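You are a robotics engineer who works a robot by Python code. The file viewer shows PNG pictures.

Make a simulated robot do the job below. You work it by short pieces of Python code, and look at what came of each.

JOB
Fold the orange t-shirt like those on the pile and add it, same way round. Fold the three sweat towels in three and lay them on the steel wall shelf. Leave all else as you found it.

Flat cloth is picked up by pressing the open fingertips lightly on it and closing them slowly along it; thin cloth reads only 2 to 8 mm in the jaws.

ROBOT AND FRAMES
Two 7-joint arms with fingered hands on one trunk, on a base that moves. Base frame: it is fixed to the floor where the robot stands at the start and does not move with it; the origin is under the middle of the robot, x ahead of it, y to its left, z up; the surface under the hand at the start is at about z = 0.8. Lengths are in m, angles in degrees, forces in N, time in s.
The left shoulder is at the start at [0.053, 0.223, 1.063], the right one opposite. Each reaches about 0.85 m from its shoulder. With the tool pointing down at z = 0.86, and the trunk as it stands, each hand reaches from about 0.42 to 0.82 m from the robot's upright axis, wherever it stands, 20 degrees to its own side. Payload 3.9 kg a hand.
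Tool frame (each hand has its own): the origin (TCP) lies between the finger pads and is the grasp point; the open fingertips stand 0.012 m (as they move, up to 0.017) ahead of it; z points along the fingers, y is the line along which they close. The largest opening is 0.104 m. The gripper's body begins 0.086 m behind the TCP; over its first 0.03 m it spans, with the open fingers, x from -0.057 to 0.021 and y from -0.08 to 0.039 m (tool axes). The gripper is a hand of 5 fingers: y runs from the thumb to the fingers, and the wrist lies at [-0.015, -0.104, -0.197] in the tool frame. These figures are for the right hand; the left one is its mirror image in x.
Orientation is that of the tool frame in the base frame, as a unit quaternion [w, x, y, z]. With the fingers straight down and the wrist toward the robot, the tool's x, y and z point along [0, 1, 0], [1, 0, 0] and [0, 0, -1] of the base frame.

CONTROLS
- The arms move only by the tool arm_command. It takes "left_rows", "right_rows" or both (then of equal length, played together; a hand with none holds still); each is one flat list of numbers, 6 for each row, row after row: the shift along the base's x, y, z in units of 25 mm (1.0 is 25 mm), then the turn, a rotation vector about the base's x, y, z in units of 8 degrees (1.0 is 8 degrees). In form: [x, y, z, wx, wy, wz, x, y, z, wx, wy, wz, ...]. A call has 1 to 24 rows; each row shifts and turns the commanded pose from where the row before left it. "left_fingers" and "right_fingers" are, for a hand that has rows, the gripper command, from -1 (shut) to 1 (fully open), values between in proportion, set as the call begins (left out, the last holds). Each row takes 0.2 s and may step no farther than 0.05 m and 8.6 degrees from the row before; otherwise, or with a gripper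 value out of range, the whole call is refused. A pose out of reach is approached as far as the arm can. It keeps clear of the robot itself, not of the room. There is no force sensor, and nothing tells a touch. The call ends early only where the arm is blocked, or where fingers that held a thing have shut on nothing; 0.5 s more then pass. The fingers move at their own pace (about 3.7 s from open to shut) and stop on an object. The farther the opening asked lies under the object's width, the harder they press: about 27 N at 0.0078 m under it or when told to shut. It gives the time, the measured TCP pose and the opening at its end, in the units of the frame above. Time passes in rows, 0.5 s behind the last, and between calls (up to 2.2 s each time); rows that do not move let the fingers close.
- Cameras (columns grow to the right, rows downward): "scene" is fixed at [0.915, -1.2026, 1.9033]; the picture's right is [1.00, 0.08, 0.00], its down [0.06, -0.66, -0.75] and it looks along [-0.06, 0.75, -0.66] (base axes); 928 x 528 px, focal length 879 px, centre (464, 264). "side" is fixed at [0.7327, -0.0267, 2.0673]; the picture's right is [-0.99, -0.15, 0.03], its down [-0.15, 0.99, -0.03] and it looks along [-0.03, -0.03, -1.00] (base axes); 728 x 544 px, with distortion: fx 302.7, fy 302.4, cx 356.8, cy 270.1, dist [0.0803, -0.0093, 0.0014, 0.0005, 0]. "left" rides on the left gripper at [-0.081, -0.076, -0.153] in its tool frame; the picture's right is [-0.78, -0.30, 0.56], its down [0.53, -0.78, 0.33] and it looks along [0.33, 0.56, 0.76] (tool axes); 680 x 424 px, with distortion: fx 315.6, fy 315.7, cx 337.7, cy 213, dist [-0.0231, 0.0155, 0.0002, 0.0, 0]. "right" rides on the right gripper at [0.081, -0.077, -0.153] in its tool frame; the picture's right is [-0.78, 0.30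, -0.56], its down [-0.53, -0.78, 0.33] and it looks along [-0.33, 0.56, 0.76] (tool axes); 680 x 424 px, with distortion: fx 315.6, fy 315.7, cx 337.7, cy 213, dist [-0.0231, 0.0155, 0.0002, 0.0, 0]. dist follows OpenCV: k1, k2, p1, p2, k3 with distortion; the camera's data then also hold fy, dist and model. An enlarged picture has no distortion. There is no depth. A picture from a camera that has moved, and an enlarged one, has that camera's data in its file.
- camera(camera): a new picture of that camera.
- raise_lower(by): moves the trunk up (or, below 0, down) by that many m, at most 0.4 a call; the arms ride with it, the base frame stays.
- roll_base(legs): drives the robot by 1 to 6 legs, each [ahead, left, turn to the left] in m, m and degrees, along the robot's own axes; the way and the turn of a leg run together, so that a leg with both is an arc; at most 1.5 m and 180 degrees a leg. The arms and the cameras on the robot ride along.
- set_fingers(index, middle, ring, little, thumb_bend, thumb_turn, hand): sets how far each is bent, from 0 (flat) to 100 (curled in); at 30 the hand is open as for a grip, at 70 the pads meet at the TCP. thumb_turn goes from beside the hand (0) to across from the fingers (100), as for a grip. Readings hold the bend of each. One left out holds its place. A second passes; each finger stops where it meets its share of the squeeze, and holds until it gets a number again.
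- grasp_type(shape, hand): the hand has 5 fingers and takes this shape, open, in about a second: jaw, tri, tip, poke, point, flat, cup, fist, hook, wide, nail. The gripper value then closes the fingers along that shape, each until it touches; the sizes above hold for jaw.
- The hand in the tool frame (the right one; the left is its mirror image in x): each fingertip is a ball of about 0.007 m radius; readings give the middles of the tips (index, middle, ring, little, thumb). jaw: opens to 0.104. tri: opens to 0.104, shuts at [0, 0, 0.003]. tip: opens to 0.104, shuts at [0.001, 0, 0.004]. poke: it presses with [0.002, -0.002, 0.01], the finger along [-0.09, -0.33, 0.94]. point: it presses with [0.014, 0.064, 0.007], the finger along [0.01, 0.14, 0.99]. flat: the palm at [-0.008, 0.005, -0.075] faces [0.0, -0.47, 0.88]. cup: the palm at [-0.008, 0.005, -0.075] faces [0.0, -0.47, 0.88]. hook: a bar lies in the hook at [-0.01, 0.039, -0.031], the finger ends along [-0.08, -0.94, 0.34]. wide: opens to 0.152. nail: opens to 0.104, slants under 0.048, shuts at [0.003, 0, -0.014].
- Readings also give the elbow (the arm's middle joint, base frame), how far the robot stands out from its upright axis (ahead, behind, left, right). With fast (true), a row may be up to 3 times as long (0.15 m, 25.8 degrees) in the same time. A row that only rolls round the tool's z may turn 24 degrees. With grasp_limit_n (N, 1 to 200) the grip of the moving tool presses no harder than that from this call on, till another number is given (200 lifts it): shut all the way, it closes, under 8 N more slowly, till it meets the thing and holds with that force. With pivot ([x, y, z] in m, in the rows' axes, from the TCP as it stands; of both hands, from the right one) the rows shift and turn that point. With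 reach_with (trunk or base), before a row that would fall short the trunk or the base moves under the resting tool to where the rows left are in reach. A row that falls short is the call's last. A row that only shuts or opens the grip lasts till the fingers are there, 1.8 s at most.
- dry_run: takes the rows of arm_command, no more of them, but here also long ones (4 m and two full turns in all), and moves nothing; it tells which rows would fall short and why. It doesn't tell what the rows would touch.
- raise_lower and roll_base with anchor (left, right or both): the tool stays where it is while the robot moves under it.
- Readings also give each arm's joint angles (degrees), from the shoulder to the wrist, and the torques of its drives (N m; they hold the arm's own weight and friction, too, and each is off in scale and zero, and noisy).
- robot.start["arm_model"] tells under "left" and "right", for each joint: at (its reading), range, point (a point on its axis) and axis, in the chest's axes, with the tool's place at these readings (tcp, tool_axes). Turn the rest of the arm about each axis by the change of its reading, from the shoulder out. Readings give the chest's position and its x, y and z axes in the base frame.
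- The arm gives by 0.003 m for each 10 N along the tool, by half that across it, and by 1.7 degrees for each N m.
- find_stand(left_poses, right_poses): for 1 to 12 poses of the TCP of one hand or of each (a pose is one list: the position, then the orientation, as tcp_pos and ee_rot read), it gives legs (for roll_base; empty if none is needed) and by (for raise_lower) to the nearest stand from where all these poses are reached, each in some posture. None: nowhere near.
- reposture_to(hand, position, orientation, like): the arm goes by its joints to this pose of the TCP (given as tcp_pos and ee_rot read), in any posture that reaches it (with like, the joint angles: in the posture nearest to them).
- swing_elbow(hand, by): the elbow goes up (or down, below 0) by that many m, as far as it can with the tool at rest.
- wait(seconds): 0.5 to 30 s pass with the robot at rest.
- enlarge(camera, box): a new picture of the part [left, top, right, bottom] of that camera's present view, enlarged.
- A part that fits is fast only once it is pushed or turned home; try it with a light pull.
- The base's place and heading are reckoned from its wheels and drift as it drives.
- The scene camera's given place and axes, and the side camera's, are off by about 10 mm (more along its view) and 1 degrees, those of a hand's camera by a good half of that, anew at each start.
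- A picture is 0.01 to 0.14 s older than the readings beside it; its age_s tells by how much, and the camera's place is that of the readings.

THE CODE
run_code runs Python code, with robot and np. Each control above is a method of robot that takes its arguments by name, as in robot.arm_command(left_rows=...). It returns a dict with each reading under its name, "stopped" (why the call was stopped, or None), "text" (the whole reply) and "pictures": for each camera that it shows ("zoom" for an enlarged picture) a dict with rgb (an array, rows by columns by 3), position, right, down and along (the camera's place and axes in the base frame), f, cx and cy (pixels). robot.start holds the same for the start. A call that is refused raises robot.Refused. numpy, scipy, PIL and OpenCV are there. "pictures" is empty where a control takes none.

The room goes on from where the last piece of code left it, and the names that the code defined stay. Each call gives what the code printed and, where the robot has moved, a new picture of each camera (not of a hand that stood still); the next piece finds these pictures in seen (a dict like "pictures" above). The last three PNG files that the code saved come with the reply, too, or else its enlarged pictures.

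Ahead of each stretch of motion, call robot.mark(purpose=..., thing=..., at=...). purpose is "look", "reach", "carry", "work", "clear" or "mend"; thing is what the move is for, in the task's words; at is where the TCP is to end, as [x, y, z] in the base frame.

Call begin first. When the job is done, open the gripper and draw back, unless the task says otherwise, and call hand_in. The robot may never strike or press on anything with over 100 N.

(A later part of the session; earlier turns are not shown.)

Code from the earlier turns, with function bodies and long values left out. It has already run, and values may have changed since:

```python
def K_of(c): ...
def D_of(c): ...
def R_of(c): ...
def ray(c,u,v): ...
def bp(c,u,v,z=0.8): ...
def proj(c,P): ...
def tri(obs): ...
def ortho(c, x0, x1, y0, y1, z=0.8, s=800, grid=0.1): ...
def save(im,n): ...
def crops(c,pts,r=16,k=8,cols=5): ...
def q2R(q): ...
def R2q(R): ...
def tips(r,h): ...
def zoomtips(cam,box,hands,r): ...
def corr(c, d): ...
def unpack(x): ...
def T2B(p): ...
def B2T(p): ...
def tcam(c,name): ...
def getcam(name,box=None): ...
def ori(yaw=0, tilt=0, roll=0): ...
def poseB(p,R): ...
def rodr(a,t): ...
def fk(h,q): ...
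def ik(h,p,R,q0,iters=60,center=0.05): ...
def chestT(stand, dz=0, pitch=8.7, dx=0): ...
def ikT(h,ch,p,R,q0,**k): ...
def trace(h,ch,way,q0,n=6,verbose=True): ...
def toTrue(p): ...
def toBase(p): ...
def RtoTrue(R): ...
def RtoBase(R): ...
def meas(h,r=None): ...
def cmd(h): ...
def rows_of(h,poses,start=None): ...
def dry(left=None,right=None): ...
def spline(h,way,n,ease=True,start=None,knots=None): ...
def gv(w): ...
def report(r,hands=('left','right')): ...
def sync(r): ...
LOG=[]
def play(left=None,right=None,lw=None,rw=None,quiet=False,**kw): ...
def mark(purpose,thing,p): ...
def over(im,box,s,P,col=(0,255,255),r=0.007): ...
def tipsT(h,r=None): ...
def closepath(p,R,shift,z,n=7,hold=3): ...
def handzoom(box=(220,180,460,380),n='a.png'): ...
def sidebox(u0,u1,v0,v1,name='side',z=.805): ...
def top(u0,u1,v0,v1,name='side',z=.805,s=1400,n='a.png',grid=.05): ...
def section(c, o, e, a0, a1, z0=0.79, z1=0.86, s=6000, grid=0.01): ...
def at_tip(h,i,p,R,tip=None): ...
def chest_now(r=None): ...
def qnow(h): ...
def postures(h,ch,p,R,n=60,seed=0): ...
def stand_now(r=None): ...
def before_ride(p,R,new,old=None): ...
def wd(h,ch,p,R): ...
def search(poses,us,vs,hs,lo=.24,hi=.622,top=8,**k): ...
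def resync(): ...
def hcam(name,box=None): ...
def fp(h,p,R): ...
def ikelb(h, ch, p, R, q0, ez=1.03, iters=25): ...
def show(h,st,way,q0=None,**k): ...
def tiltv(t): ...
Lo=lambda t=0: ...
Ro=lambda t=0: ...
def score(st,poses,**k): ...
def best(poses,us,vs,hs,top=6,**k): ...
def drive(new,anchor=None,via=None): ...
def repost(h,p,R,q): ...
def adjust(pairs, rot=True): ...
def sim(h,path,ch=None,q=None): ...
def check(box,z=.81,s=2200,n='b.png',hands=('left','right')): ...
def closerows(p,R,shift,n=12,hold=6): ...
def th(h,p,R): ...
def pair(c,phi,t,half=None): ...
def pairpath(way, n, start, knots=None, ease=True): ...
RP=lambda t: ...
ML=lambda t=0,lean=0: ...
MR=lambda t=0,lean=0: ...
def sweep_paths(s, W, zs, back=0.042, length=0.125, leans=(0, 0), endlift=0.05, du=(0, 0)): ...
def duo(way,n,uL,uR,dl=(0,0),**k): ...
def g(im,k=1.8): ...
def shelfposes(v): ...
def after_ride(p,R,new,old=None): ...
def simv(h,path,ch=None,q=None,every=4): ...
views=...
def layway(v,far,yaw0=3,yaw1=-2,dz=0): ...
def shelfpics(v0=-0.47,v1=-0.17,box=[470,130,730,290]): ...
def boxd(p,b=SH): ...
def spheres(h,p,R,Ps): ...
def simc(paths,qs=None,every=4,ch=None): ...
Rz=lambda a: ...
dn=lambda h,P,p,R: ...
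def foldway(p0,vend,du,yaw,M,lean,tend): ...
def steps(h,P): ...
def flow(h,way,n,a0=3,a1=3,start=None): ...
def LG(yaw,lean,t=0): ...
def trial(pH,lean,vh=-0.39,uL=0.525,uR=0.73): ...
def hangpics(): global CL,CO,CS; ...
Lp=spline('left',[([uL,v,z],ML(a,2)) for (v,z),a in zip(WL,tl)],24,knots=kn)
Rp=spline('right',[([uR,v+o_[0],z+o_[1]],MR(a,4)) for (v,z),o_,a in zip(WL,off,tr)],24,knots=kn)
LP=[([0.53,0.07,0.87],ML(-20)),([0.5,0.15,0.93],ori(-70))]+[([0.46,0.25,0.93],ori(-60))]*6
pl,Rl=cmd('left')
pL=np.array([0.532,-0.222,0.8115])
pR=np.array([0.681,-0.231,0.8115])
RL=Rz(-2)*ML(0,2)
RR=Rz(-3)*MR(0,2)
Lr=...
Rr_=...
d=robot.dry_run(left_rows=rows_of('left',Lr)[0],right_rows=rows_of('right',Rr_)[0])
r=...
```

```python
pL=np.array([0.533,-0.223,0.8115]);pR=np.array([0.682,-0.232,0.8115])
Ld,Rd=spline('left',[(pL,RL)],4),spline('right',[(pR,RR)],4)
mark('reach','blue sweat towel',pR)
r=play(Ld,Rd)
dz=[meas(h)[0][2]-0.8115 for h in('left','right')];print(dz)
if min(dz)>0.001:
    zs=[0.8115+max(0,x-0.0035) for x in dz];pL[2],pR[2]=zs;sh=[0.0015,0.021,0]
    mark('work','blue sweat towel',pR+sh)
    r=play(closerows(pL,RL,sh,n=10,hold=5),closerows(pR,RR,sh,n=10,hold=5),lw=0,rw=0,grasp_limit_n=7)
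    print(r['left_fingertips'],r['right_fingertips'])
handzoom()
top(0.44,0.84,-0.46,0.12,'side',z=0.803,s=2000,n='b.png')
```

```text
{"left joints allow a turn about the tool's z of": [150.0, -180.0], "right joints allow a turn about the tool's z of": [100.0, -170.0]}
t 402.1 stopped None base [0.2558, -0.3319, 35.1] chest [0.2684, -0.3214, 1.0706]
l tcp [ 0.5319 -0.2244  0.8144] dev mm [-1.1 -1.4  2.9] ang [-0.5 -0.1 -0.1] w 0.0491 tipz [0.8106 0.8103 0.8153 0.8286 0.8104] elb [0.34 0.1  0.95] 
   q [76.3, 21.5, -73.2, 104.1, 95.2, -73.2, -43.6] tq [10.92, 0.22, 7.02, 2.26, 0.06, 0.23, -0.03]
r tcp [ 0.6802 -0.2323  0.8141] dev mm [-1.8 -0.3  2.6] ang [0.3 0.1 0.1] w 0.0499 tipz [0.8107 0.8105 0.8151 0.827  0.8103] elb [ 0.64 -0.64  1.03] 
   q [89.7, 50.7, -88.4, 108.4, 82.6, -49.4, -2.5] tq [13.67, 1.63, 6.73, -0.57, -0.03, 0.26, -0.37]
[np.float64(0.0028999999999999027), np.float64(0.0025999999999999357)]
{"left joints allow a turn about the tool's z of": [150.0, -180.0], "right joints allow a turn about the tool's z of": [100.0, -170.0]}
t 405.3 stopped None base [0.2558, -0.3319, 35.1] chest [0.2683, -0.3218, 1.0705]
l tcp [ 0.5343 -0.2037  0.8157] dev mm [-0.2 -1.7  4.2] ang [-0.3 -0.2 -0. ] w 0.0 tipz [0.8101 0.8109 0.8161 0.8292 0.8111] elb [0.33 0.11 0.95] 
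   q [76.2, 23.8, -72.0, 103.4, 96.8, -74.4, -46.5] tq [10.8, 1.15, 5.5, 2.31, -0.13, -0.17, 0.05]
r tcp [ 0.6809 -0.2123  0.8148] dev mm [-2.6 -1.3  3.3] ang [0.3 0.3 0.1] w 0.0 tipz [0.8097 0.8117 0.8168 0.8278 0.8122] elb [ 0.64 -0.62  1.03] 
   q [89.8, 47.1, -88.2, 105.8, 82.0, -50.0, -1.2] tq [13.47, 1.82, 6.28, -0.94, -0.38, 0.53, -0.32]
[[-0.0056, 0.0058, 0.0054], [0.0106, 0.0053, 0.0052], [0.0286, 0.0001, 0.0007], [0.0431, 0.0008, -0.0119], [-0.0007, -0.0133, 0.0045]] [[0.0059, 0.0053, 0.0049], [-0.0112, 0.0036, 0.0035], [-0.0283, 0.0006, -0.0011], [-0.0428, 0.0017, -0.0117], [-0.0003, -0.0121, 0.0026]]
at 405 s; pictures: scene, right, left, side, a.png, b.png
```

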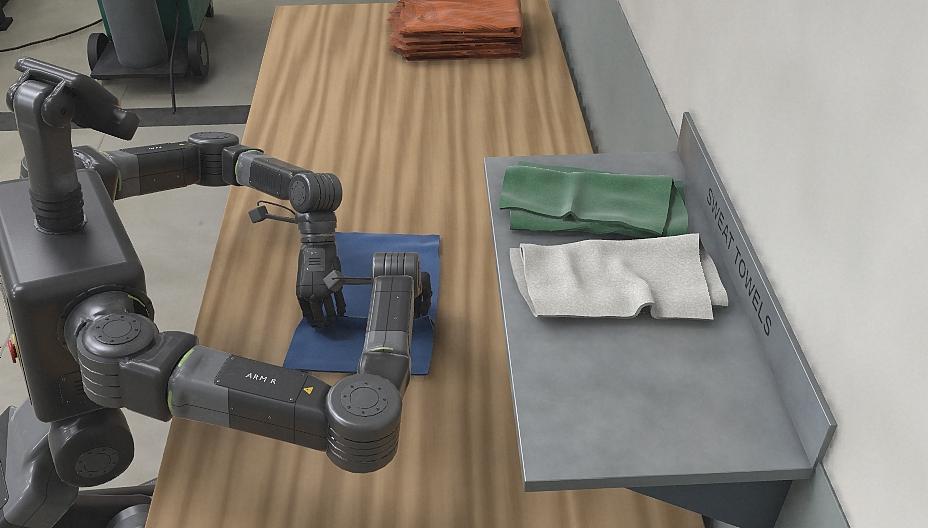

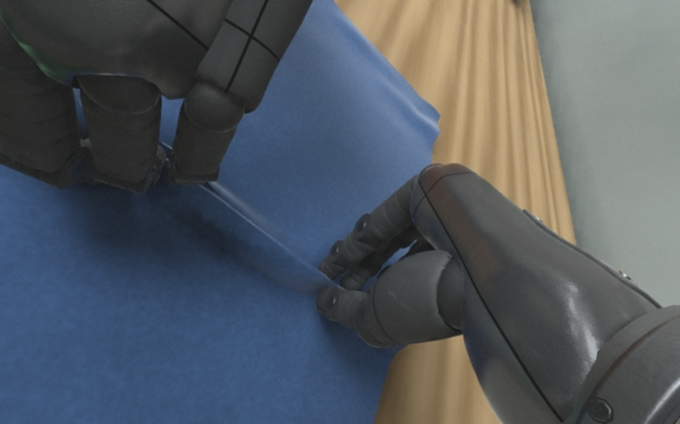

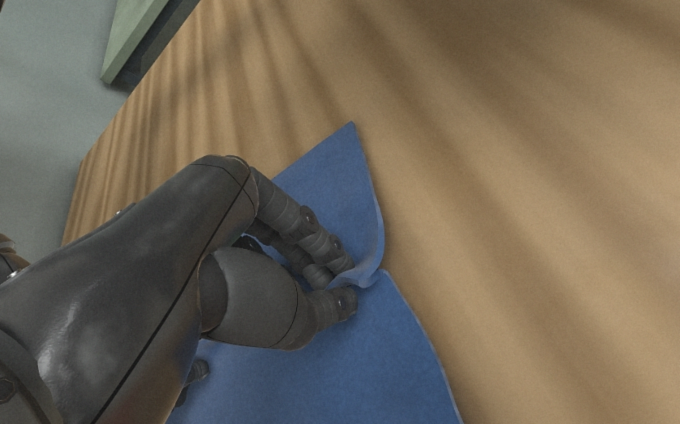

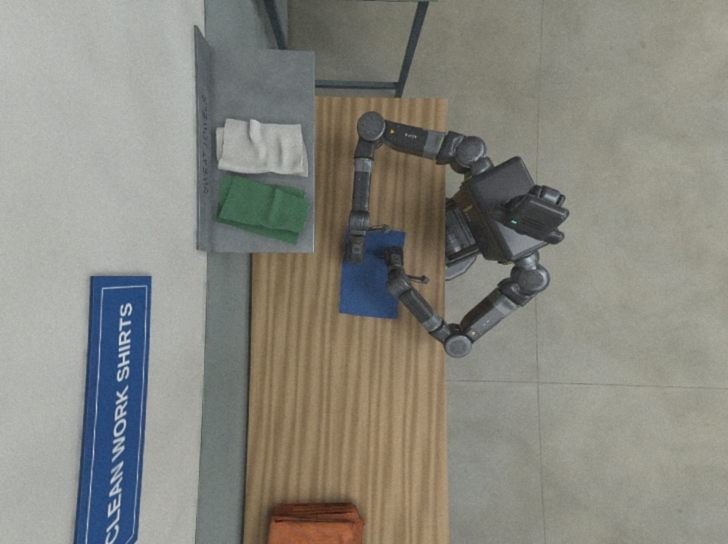

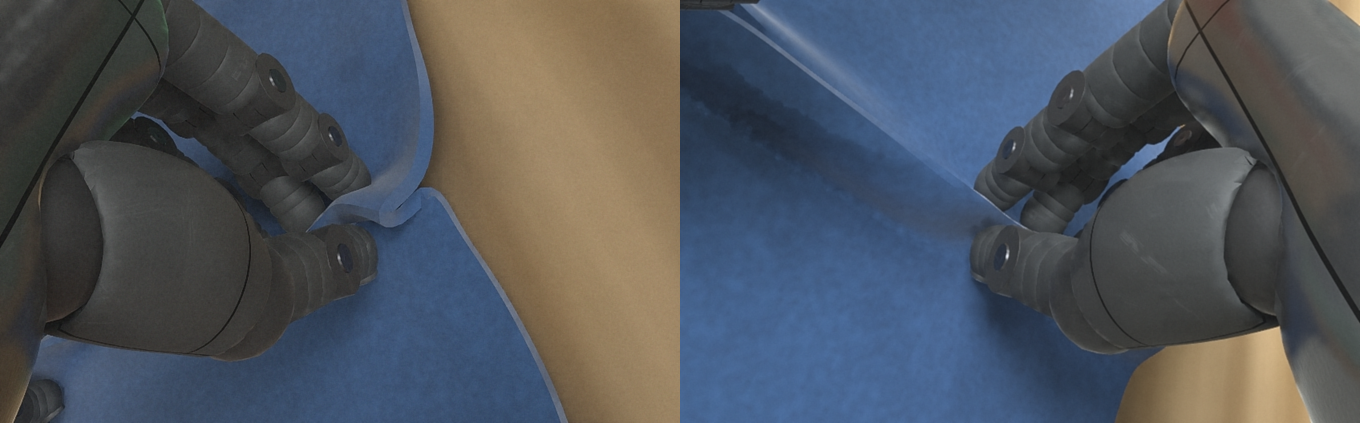

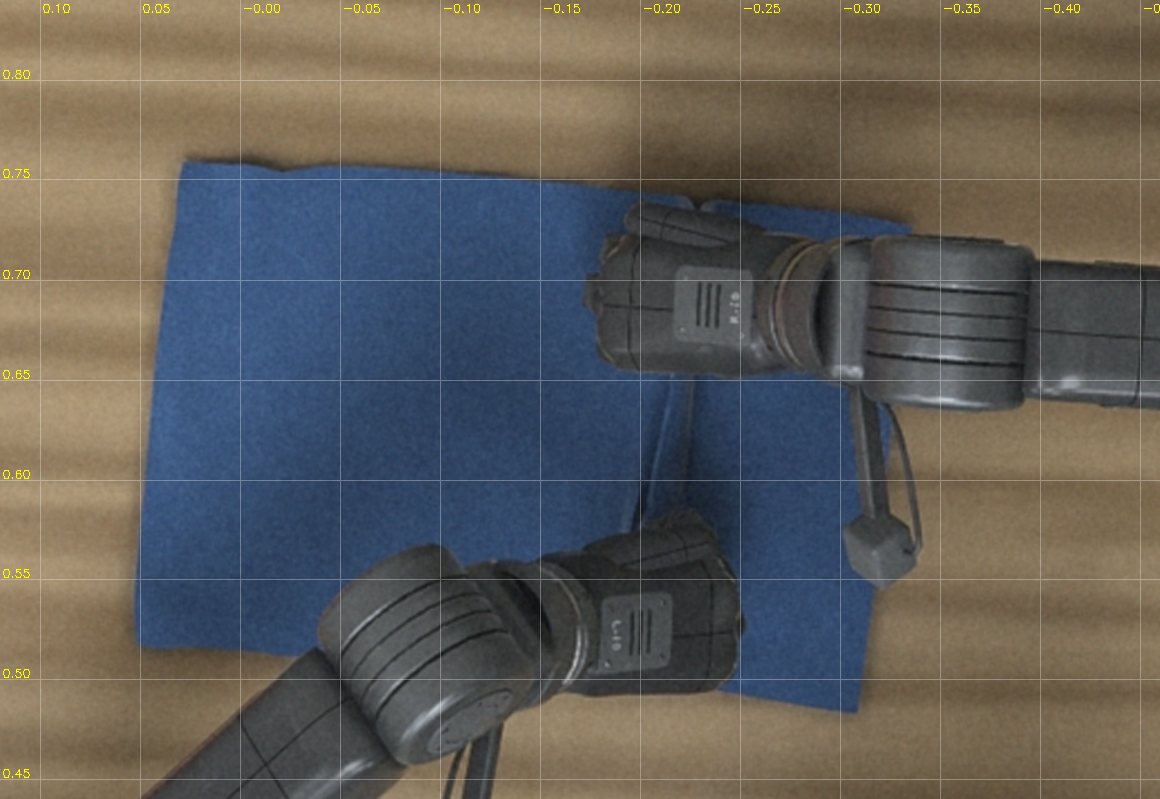

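```python
Lf=spline('left',foldway(cmd('left')[0],0.024,0.017,-2,ML,10,-20),18);Rf=spline('right',foldway(cmd('right')[0],0.014,0.017,-3,MR,16,-12),18)
qs=simc({'left':Lf,'right':Rf},every=6)
pl,Rl=Lf[-1];pr,Rr=Rf[-1]
def release(pl,Rl,pr,Rr,pg,Rg):
    Lr=spline('left',[(pl+[0,0.017,0.001],Rl)],4,ease=False,start=(pl,Rl));Rr_=spline('right',[(pr+[0,0.017,0.001],Rr)],4,ease=False,start=(pr,Rr))
    Lr+=spline('left',[(pl+[-0.004,0.04,0.018],Rl),(pl+[-0.03,0.11,0.06],Rz(8)*ML(-12,6)),([0.44,0.27,0.94],ori(-60))],20,start=Lr[-1],knots=[0,.13,.33,1],ease=False)
    Rr_+=spline('right',[(pr+[-0.007,0.034,0.018],Rr),(pr+[-0.04,0.034,0.055],Rz(-14)*MR(-6,10)),((pr+pg)/2+[-0.02,0.01,0.065],ori(38,5)),(pg+[0,0,0.04],Rg)],20,start=Rr_[-1],knots=[0,.13,.3,.655,1],ease=False)
    return Lr,Rr_
Lr,Rr_=release(pl,Rl,pr,Rr,np.array([0.57,-0.022,0.815]),ori(-5,0))
simc({'left':Lr,'right':Rr_},qs,every=4)
d=robot.dry_run(left_rows=rows_of('left',Lf[1::2]+Lr[1::2])[0],right_rows=rows_of('right',Rf[1::2]+Rr_[1::2])[0]);print(d['text'][:300].split('fingertips')[0])
if 'every row' in d['text']:
    mark('work','blue sweat towel',Rf[-1][0])
    r=play(Lf,Rf)
    handzoom((200,120,480,400))
    top(0.46,0.82,-0.2,0.14,'side',z=0.808,s=2200,n='b.png')
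    top(0.46,0.82,-0.2,0.14,'scene',z=0.808,s=2200,n='c.png')
```

```text
0 l [ 0.53 -0.2   0.82] e0.000 q[ 76  25 -72 104  97 -74 -47] elbz 0.96 sh 0.265 | r [ 0.68 -0.21  0.82] e0.000 q[ 90  46 -88 106  80 -51   0] elbz 1.03 sh 0.126 hh 0.037
6 l [ 0.54 -0.14  0.88] e0.000 q[ 78  34 -62 105 107 -76 -56] elbz 0.97 sh 0.278 | r [ 0.69 -0.16  0.88] e0.000 q[ 98  36 -87 105  71 -61   8] elbz 1.06 sh 0.117 hh 0.017
12 l [ 0.55 -0.03  0.88] e0.000 q[ 72  42 -55  87 121 -86 -79] elbz 0.96 sh 0.315 | r [ 0.7  -0.03  0.88] e0.000 q[100   9 -88  71  76 -66  -1] elbz 1.07 sh 0.134 hh 0.014
17 l [0.55 0.02 0.83] e0.000 q[ 70  40 -55  71 122 -93 -91] elbz 0.95 sh 0.361 | r [0.7  0.01 0.83] e0.000 q[ 95  -4 -87  49  79 -64 -10] elbz 1.05 sh 0.155 hh 0.023
min shelf 0.113, hands 0.014
0 l [0.55 0.03 0.83] e0.000 q[ 70  39 -55  70 122 -94 -92] elbz 0.95 sh 0.363 | r [0.7  0.02 0.83] e0.000 q[ 95  -5 -87  47  79 -64 -11] elbz 1.04 sh 0.158 hh 0.023
4 l [0.55 0.05 0.84] e0.000 q[ 72  40 -55  67 122 -97 -94] elbz 0.96 sh 0.371 | r [0.7  0.04 0.84] e0.000 q[ 95 -11 -85  37  80 -64 -16] elbz 1.05 sh 0.171 hh 0.022
8 l [0.53 0.11 0.87] e0.000 q[  77   45  -54   66  121 -100  -91] elbz 0.99 sh 0.397 | r [0.67 0.05 0.88] e0.000 q[ 99  -8 -86  49  76 -65   2] elbz 1.07 sh 0.174 hh 0.045
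12 l [0.51 0.17 0.9 ] e0.000 q[  81   52  -54   66  118 -100  -86] elbz 1.01 sh 0.439 | r [0.64 0.04 0.89] e0.000 q[100   0 -89  72  62 -66  41] elbz 1.07 sh 0.159 hh 0.076
16 l [0.48 0.21 0.92] e0.000 q[  85   56  -56   64  116 -102  -84] elbz 1.03 sh 0.480 | r [0.62 0.01 0.89] e0.000 q[100   2 -90  86  50 -79  76] elbz 1.07 sh 0.152 hh 0.113
20 l [0.46 0.25 0.94] e0.000 q[  89   58  -58   60  113 -104  -82] elbz 1.04 sh 0.517 | r [ 0.59 -0.01  0.87] e0.000 q[ 99  -4 -90  85  51 -96 100] elbz 1.07 sh 0.172 hh 0.118
23 l [0.44 0.27 0.94] e0.000 q[  91   59  -59   57  112 -106  -81] elbz 1.05 sh 0.541 | r [ 0.57 -0.02  0.86] e0.000 q[  97  -11  -90   78   55 -108  115] elbz 1.05 sh 0.198 hh 0.115
min shelf 0.151, hands 0.022
every row is in reach
left 
{"left joints allow a turn about the tool's z of": [90.0, -240.0], "right joints allow a turn about the tool's z of": [90.0, -20.0]}
t 410.2 stopped None base [0.2558, -0.3319, 35.1] chest [0.269, -0.3183, 1.0699]
l tcp [0.5516 0.0237 0.8308] dev mm [ 0.1 -0.3  0.8] ang [-0.2  0.   0.1] w 0.0 tipz [0.828  0.8281 0.8323 0.8471 0.8232] elb [0.25 0.16 0.95] 
   q [70.1, 39.7, -54.9, 72.9, 122.0, -92.4, -89.9] tq [14.27, 2.95, 8.75, 4.29, 0.98, 0.02, 0.08]
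r tcp [0.6993 0.013  0.8303] dev mm [-1.2 -1.   0.3] ang [ 0.1 -0.1 -0.2] w 0.0 tipz [0.8234 0.8283 0.8367 0.8494 0.8304] elb [ 0.61 -0.35  1.05] 
   q [95.9, -2.0, -88.6, 52.5, 79.3, -63.3, -8.0] tq [20.38, 0.89, 7.09, -0.19, -0.25, 0.51, -0.34]
at 410 s; pictures: scene, right, left, side, a.png, b.png, c.png
```

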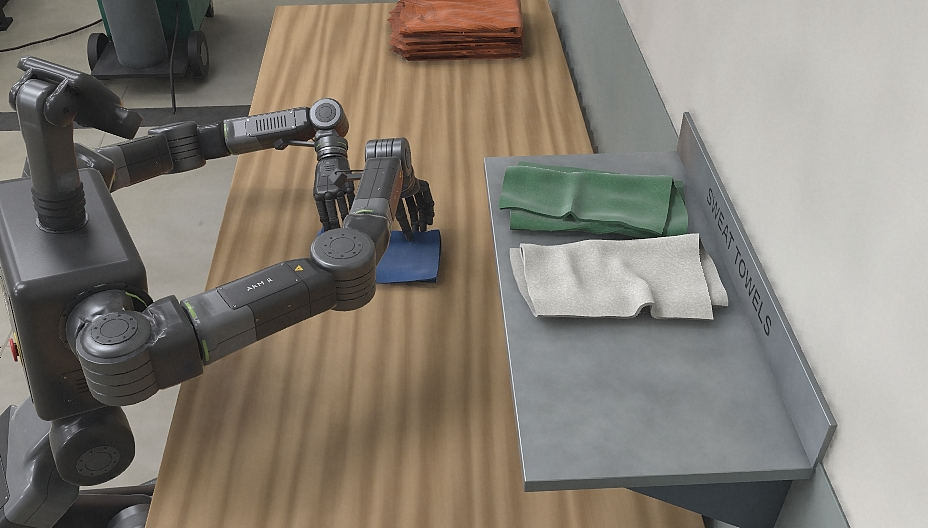

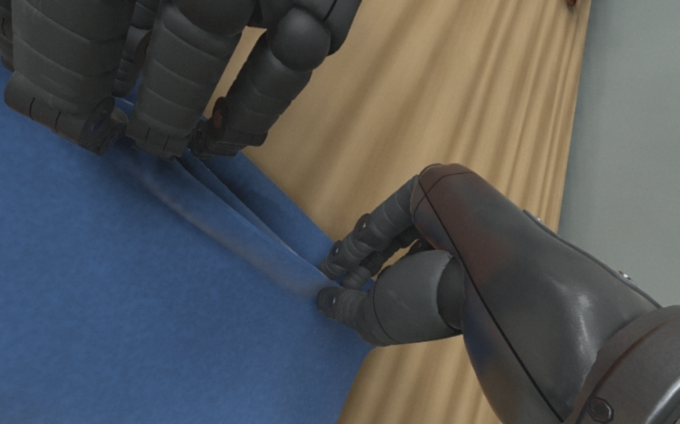

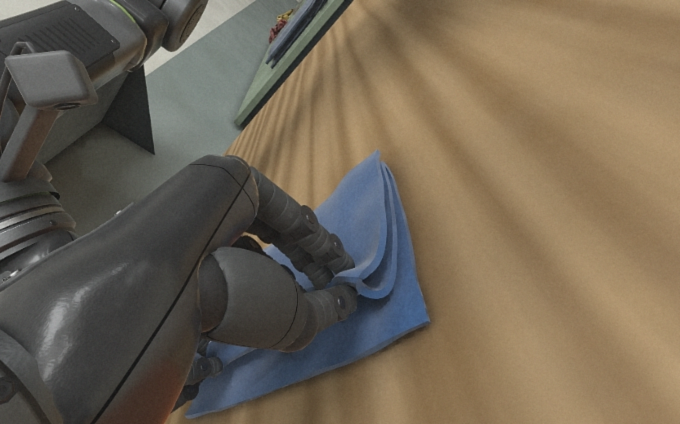

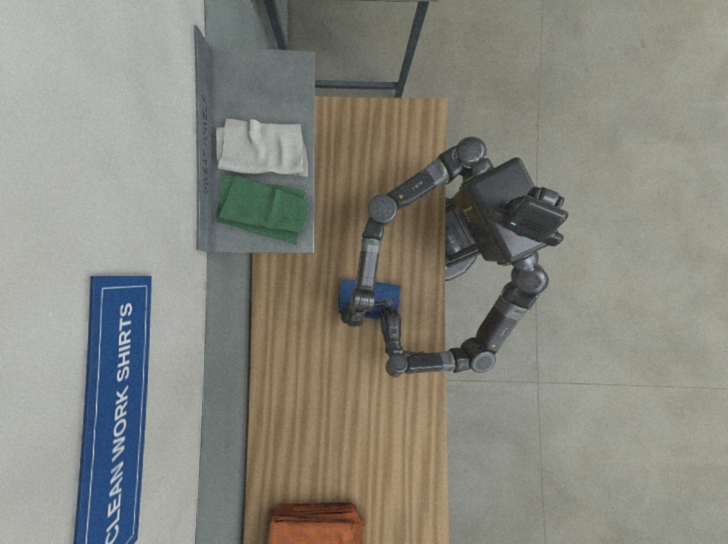

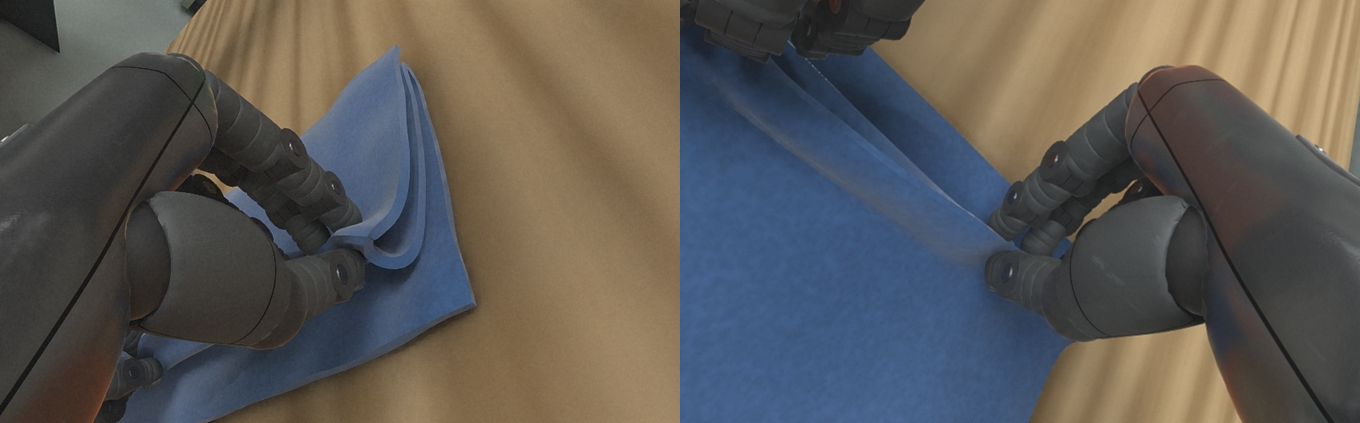

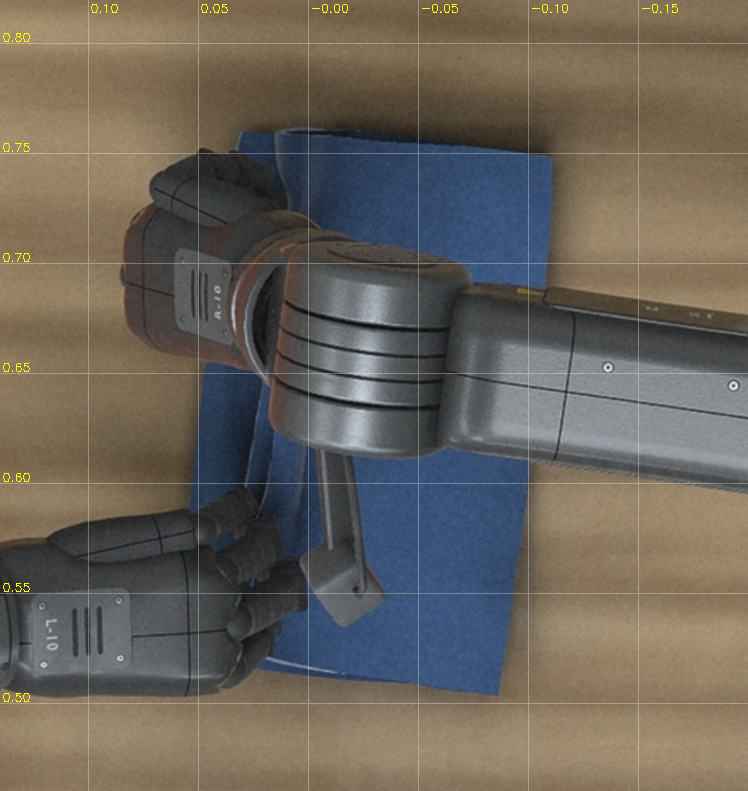

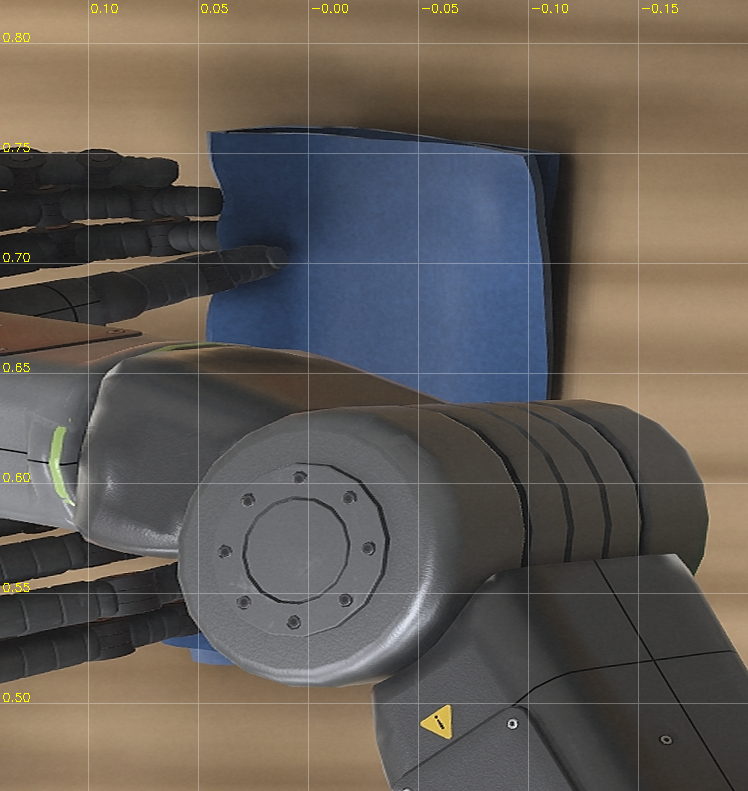

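```python
print(steps('right',Rr_),steps('left',Lr),len(Lr),len(Rr_))
print(cmd('right'),cmd('left'))
```

```text
(np.float64(0.01758735781541968), np.float64(6.73127828814784)) (np.float64(0.024382683912309997), np.float64(4.0307780409484195)) 24 24
(array([0.7005, 0.014 , 0.83  ]), Rotation.from_matrix(array([[-0.9817243 ,  0.05119229,  0.18329413],
                            [ 0.01101098,  0.97680708, -0.21383798],
                            [-0.18998986, -0.20791169, -0.95951893]]))) (array([0.5515, 0.024 , 0.83  ]), Rotation.from_matrix(array([[ 0.99339619, -0.0327948 ,  0.10994774],
                            [ 0.00701702, -0.93912019, -0.34351716],
                            [ 0.11451972,  0.34202014, -0.93268829]])))
at 410 s; pictures: none, as the robot has not moved
```

```python
mark('clear','blue sweat towel',Rr_[-1][0])
r=play(Lr,Rr_,lw=0.05,rw=0.056)
top(0.42,0.85,-0.2,0.15,'side',z=.815,s=2000,n='a.png')
views([0.62,-0.03,0.81])
print(tipsT('right').round(4))
```

```text
{"left joints allow a turn about the tool's z of": [20.0, -250.0], "right joints allow a turn about the tool's z of": [40.0, -190.0]}
t 415.4 stopped None base [0.2558, -0.3319, 35.1] chest [0.2673, -0.3177, 1.0704]
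l tcp [0.4389 0.2697 0.9402] dev mm [-1.1 -0.3  0.2] ang [-0.1 -0.1  0.1] w 0.0499 tipz [0.9366 0.9362 0.9403 0.9526 0.9371] elb [0.16 0.2  1.04] 
   q [88.4, 59.1, -54.9, 59.8, 110.1, -106.2, -78.9] tq [11.92, 1.8, 8.08, 3.48, 0.69, 0.21, 0.06]
r tcp [ 0.5684 -0.0236  0.8552] dev mm [-1.6 -1.6  0.2] ang [ 0.1  0.1 -0.2] w 0.0551 tipz [0.8508 0.8511 0.8545 0.8675 0.8525] elb [ 0.58 -0.31  1.07] 
   q [99.1, -9.5, -92.6, 80.1, 58.8, -106.2, 118.2] tq [16.66, 1.76, 7.63, -0.29, -0.79, -0.28, -0.31]
[[ 0.6037 -0.0208  0.8508]
 [ 0.6023 -0.037   0.8511]
 [ 0.6016 -0.0551  0.8545]
 [ 0.6015 -0.0702  0.8675]
 [ 0.5325 -0.0197  0.8525]]
at 415 s; pictures: scene, right, left, side, a.png, b.png, c.png
```

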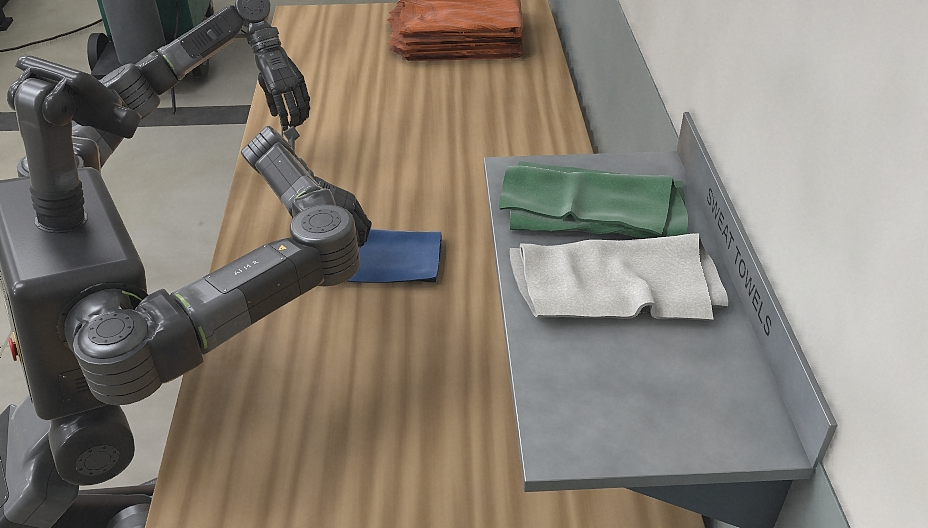

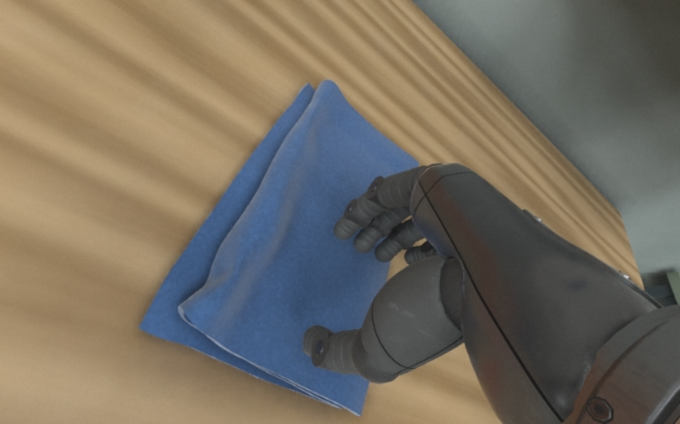

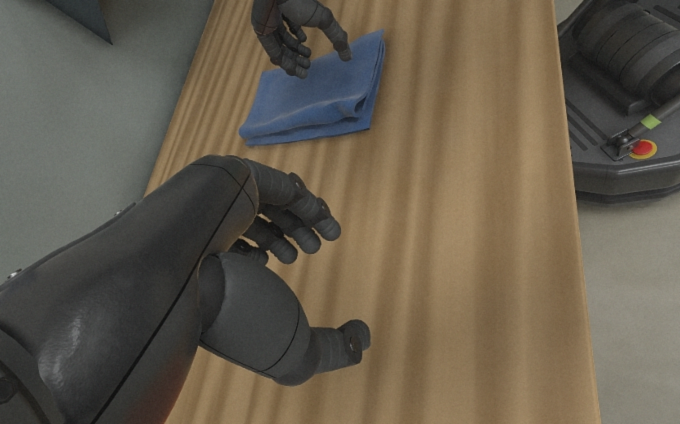

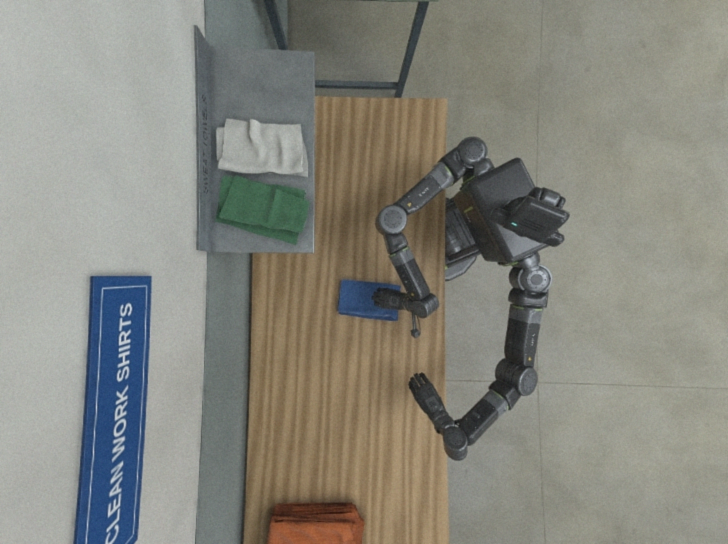

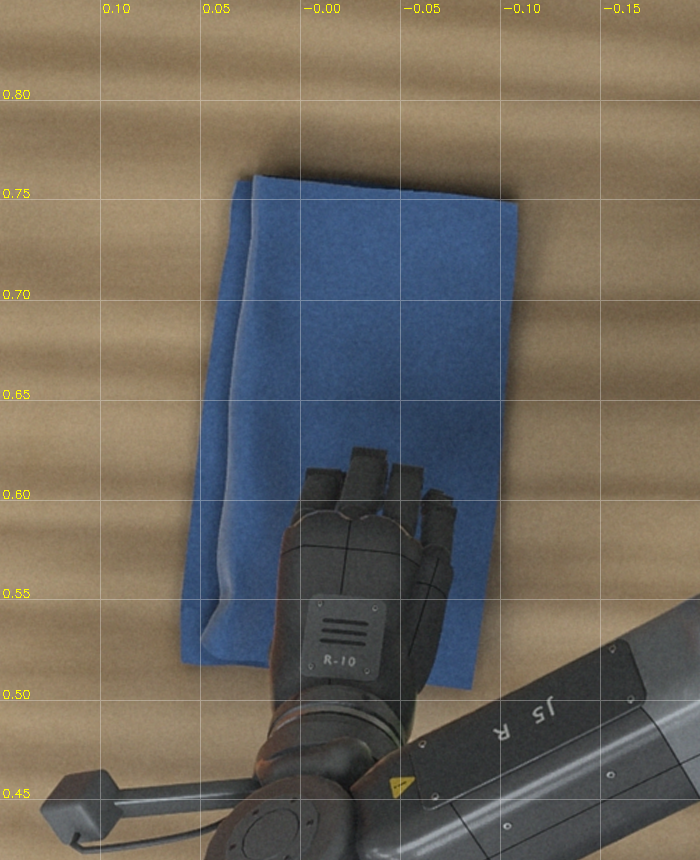

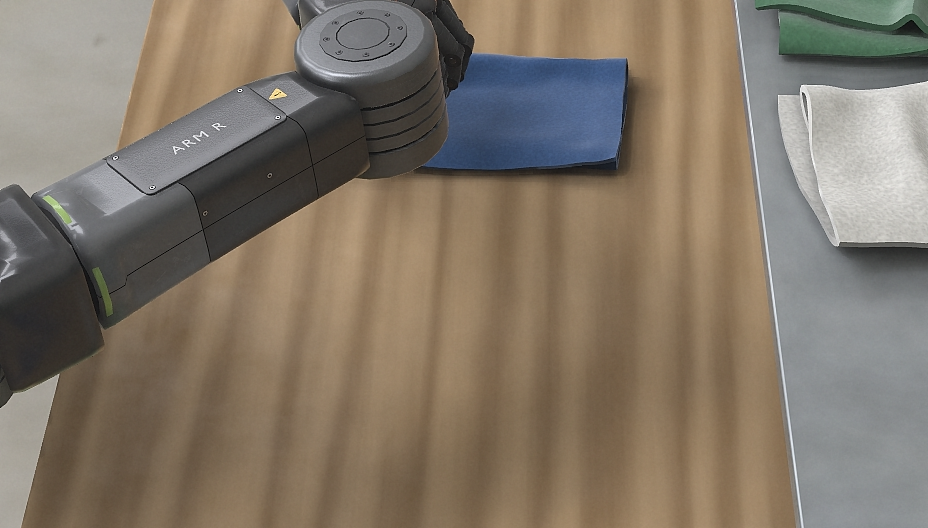

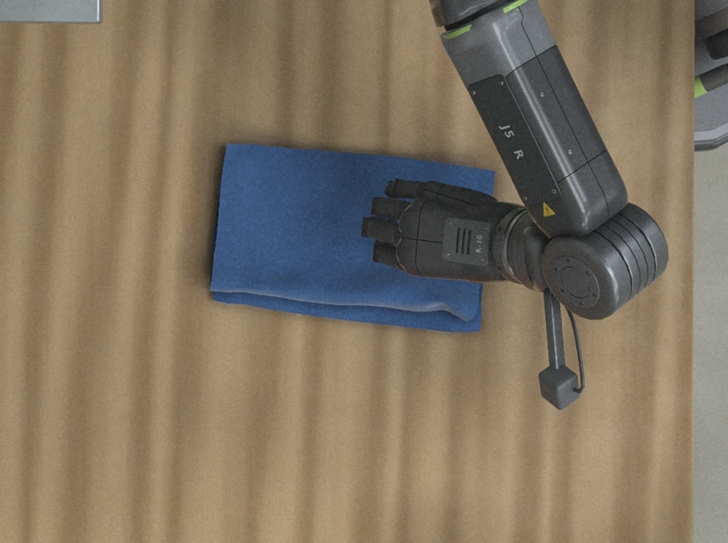

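```python
check((0.46,0.8,-0.15,0.1),z=0.81,s=2400,n='b.png')
a=robot.enlarge(camera='left',box=[220,10,400,160])['pictures']['zoom']['rgb'];save(a,'a.png')
a=robot.enlarge(camera='right',box=[120,60,440,424])['pictures']['zoom']['rgb'];save(a,'c.png')
print([l[:200] for l in LOG[-2:]])
```

```text
['time_s: 410.2\nleft_tcp_pos: [0.5712, 0.0917, 0.8308]\nleft_ee_rot: [0.172, 0.981, 0.063, 0.069]\nleft_gripper_width: 0.0\nleft_shape: jaw\nleft_bend: [68.0, 69.0, 72.0, 72.0, 69.0, 100.0]\nleft_fingertips:', 'time_s: 415.4\nleft_tcp_pos: [0.4255, 0.3197, 0.9402]\nleft_ee_rot: [0.001, 0.946, 0.326, 0.001]\nleft_gripper_width: 0.0499\nleft_shape: jaw\nleft_bend: [51.0, 51.0, 51.0, 51.0, 50.0, 100.0]\nleft_fingerti']
at 415 s; pictures: b.png, a.png, c.png
```

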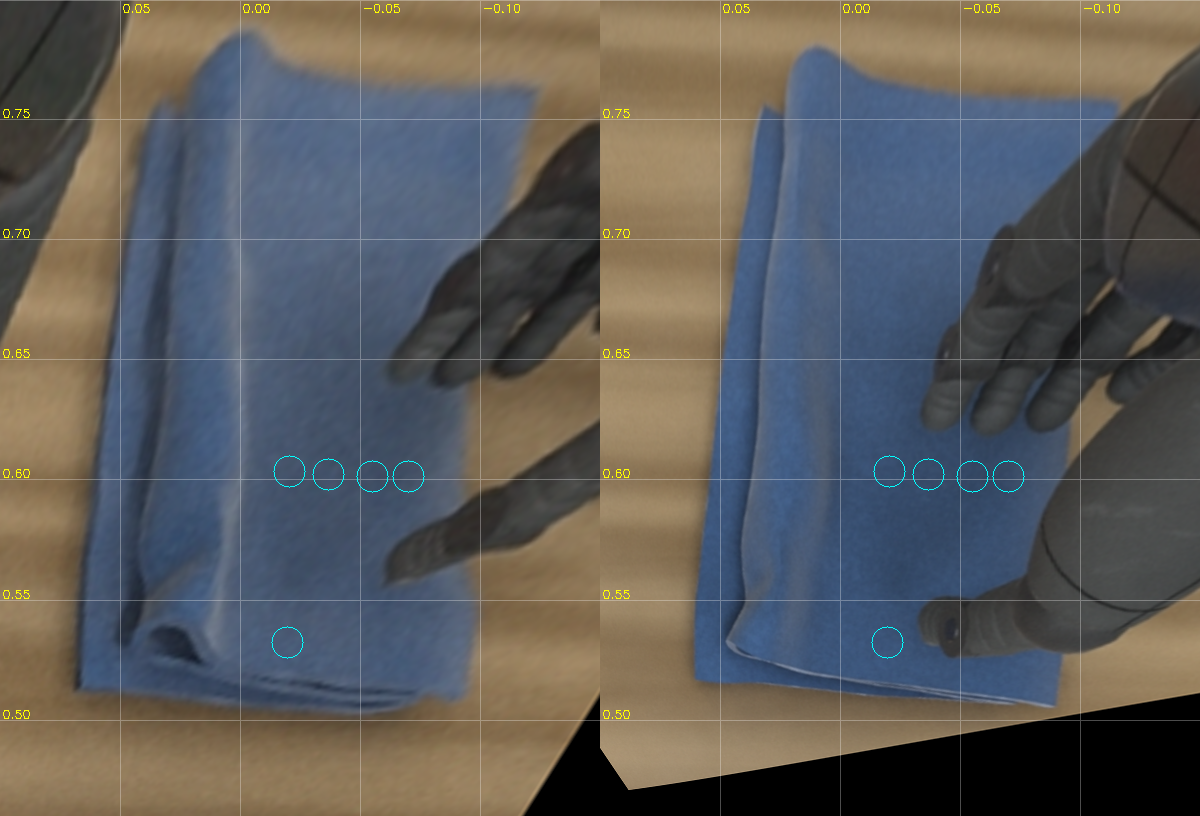

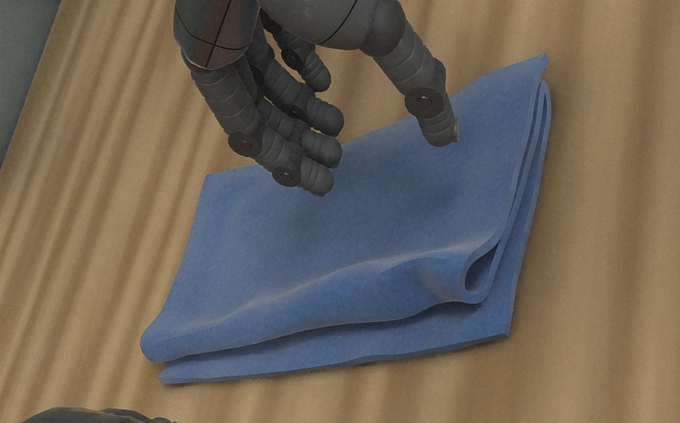

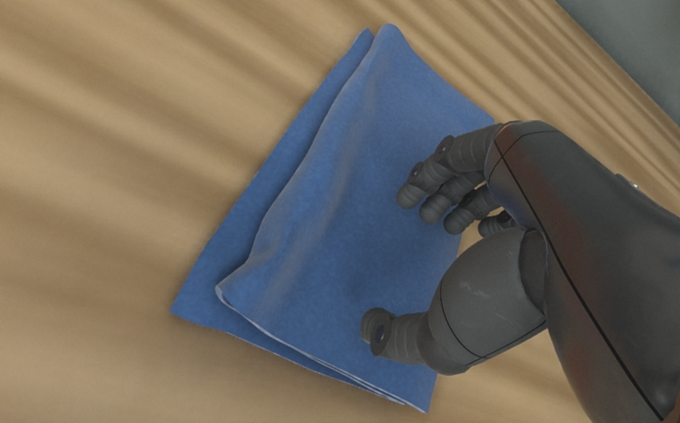

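```python
Rg=ori(-5,0);pg=np.array([0.5685,-0.019,0.8148])
mark('reach','blue sweat towel',pg)
r=play(None,spline('right',[(pg,Rg)],6),rw=0.06)
print(tipsT('right').round(4))
```

```text
{"right joints allow a turn about the tool's z of": [30.0, -190.0]}
t 417.1 stopped None base [0.2558, -0.332, 35.1] chest [0.2667, -0.3188, 1.0706]
r tcp [ 0.5672 -0.0203  0.8191] dev mm [-1.3 -1.3  4.3] ang [ 0.1 -0.2 -0.2] w 0.0593 tipz [0.8151 0.8153 0.8192 0.8304 0.8165] elb [ 0.58 -0.31  1.05] 
   q [95.3, -10.5, -95.2, 78.3, 55.6, -103.8, 119.1] tq [13.69, -0.34, 5.8, -0.6, 0.0, 0.42, -0.25]
[[ 0.6042 -0.0173  0.8151]
 [ 0.6035 -0.0349  0.8153]
 [ 0.6023 -0.0515  0.8192]
 [ 0.6033 -0.0671  0.8304]
 [ 0.5291 -0.0186  0.8165]]
at 417 s; pictures: scene, right, side
```

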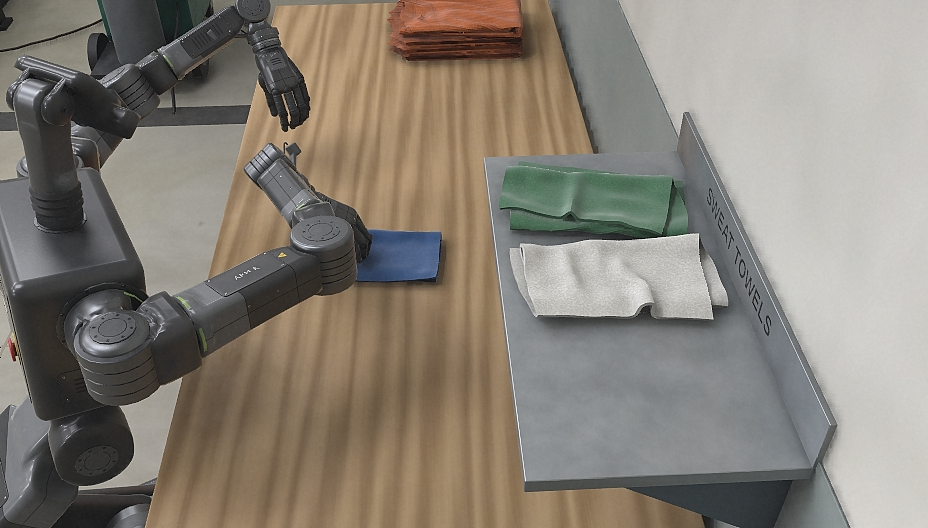

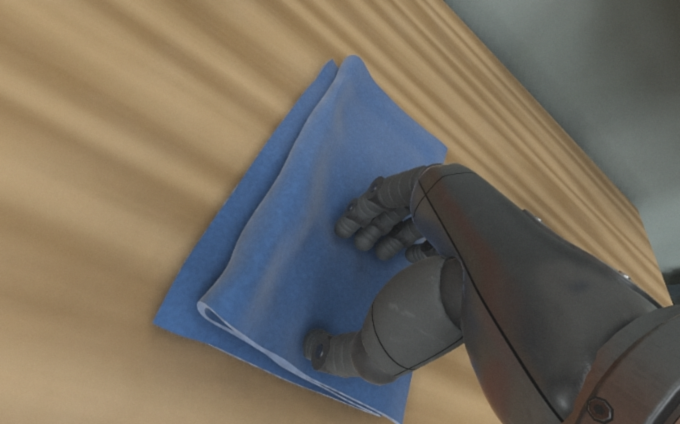

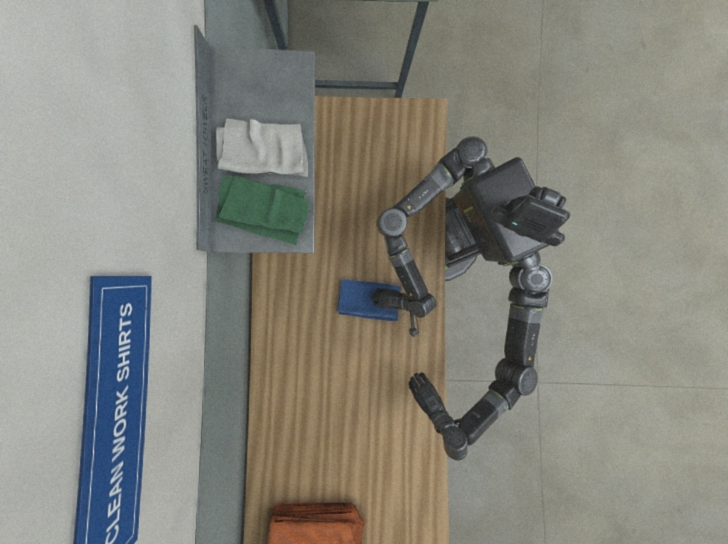

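```python
d=Rz(-5).apply([0.02,0,0])
mark('reach','blue sweat towel',pg+d)
r=play(None,closerows(pg,Rg,d),rw=0.0,grasp_limit_n=7.5)
T=tipsT('right');print(T.round(4),np.linalg.norm(T[:3]-T[4],axis=1).round(4))
a=robot.enlarge(camera='left',box=[220,10,400,160])['pictures']['zoom']['rgb'];save(a,'a.png')
a=robot.enlarge(camera='right',box=[180,160,460,424])['pictures']['zoom']['rgb'];save(a,'c.png')
```

```text
{"right joints allow a turn about the tool's z of": [40.0, -180.0]}
t 421.3 stopped None base [0.2558, -0.332, 35.1] chest [0.2666, -0.3187, 1.0705]
r tcp [ 0.5876 -0.0217  0.8195] dev mm [-0.8 -0.9  4.7] ang [ 0.3 -0.  -0.2] w 0.0047 tipz [0.8155 0.8148 0.8191 0.8314 0.8156] elb [ 0.58 -0.32  1.05] 
   q [95.4, -8.7, -95.1, 77.2, 55.1, -102.0, 116.6] tq [12.86, 0.85, 4.37, -1.33, 0.31, 0.03, -0.42]
[[ 0.5939 -0.0153  0.8155]
 [ 0.5923 -0.0336  0.8148]
 [ 0.5849 -0.049   0.8191]
 [ 0.586  -0.0646  0.8314]
 [ 0.5642 -0.02    0.8156]] [0.03   0.0312 0.0359]
at 421 s; pictures: scene, right, side, a.png, c.png
```

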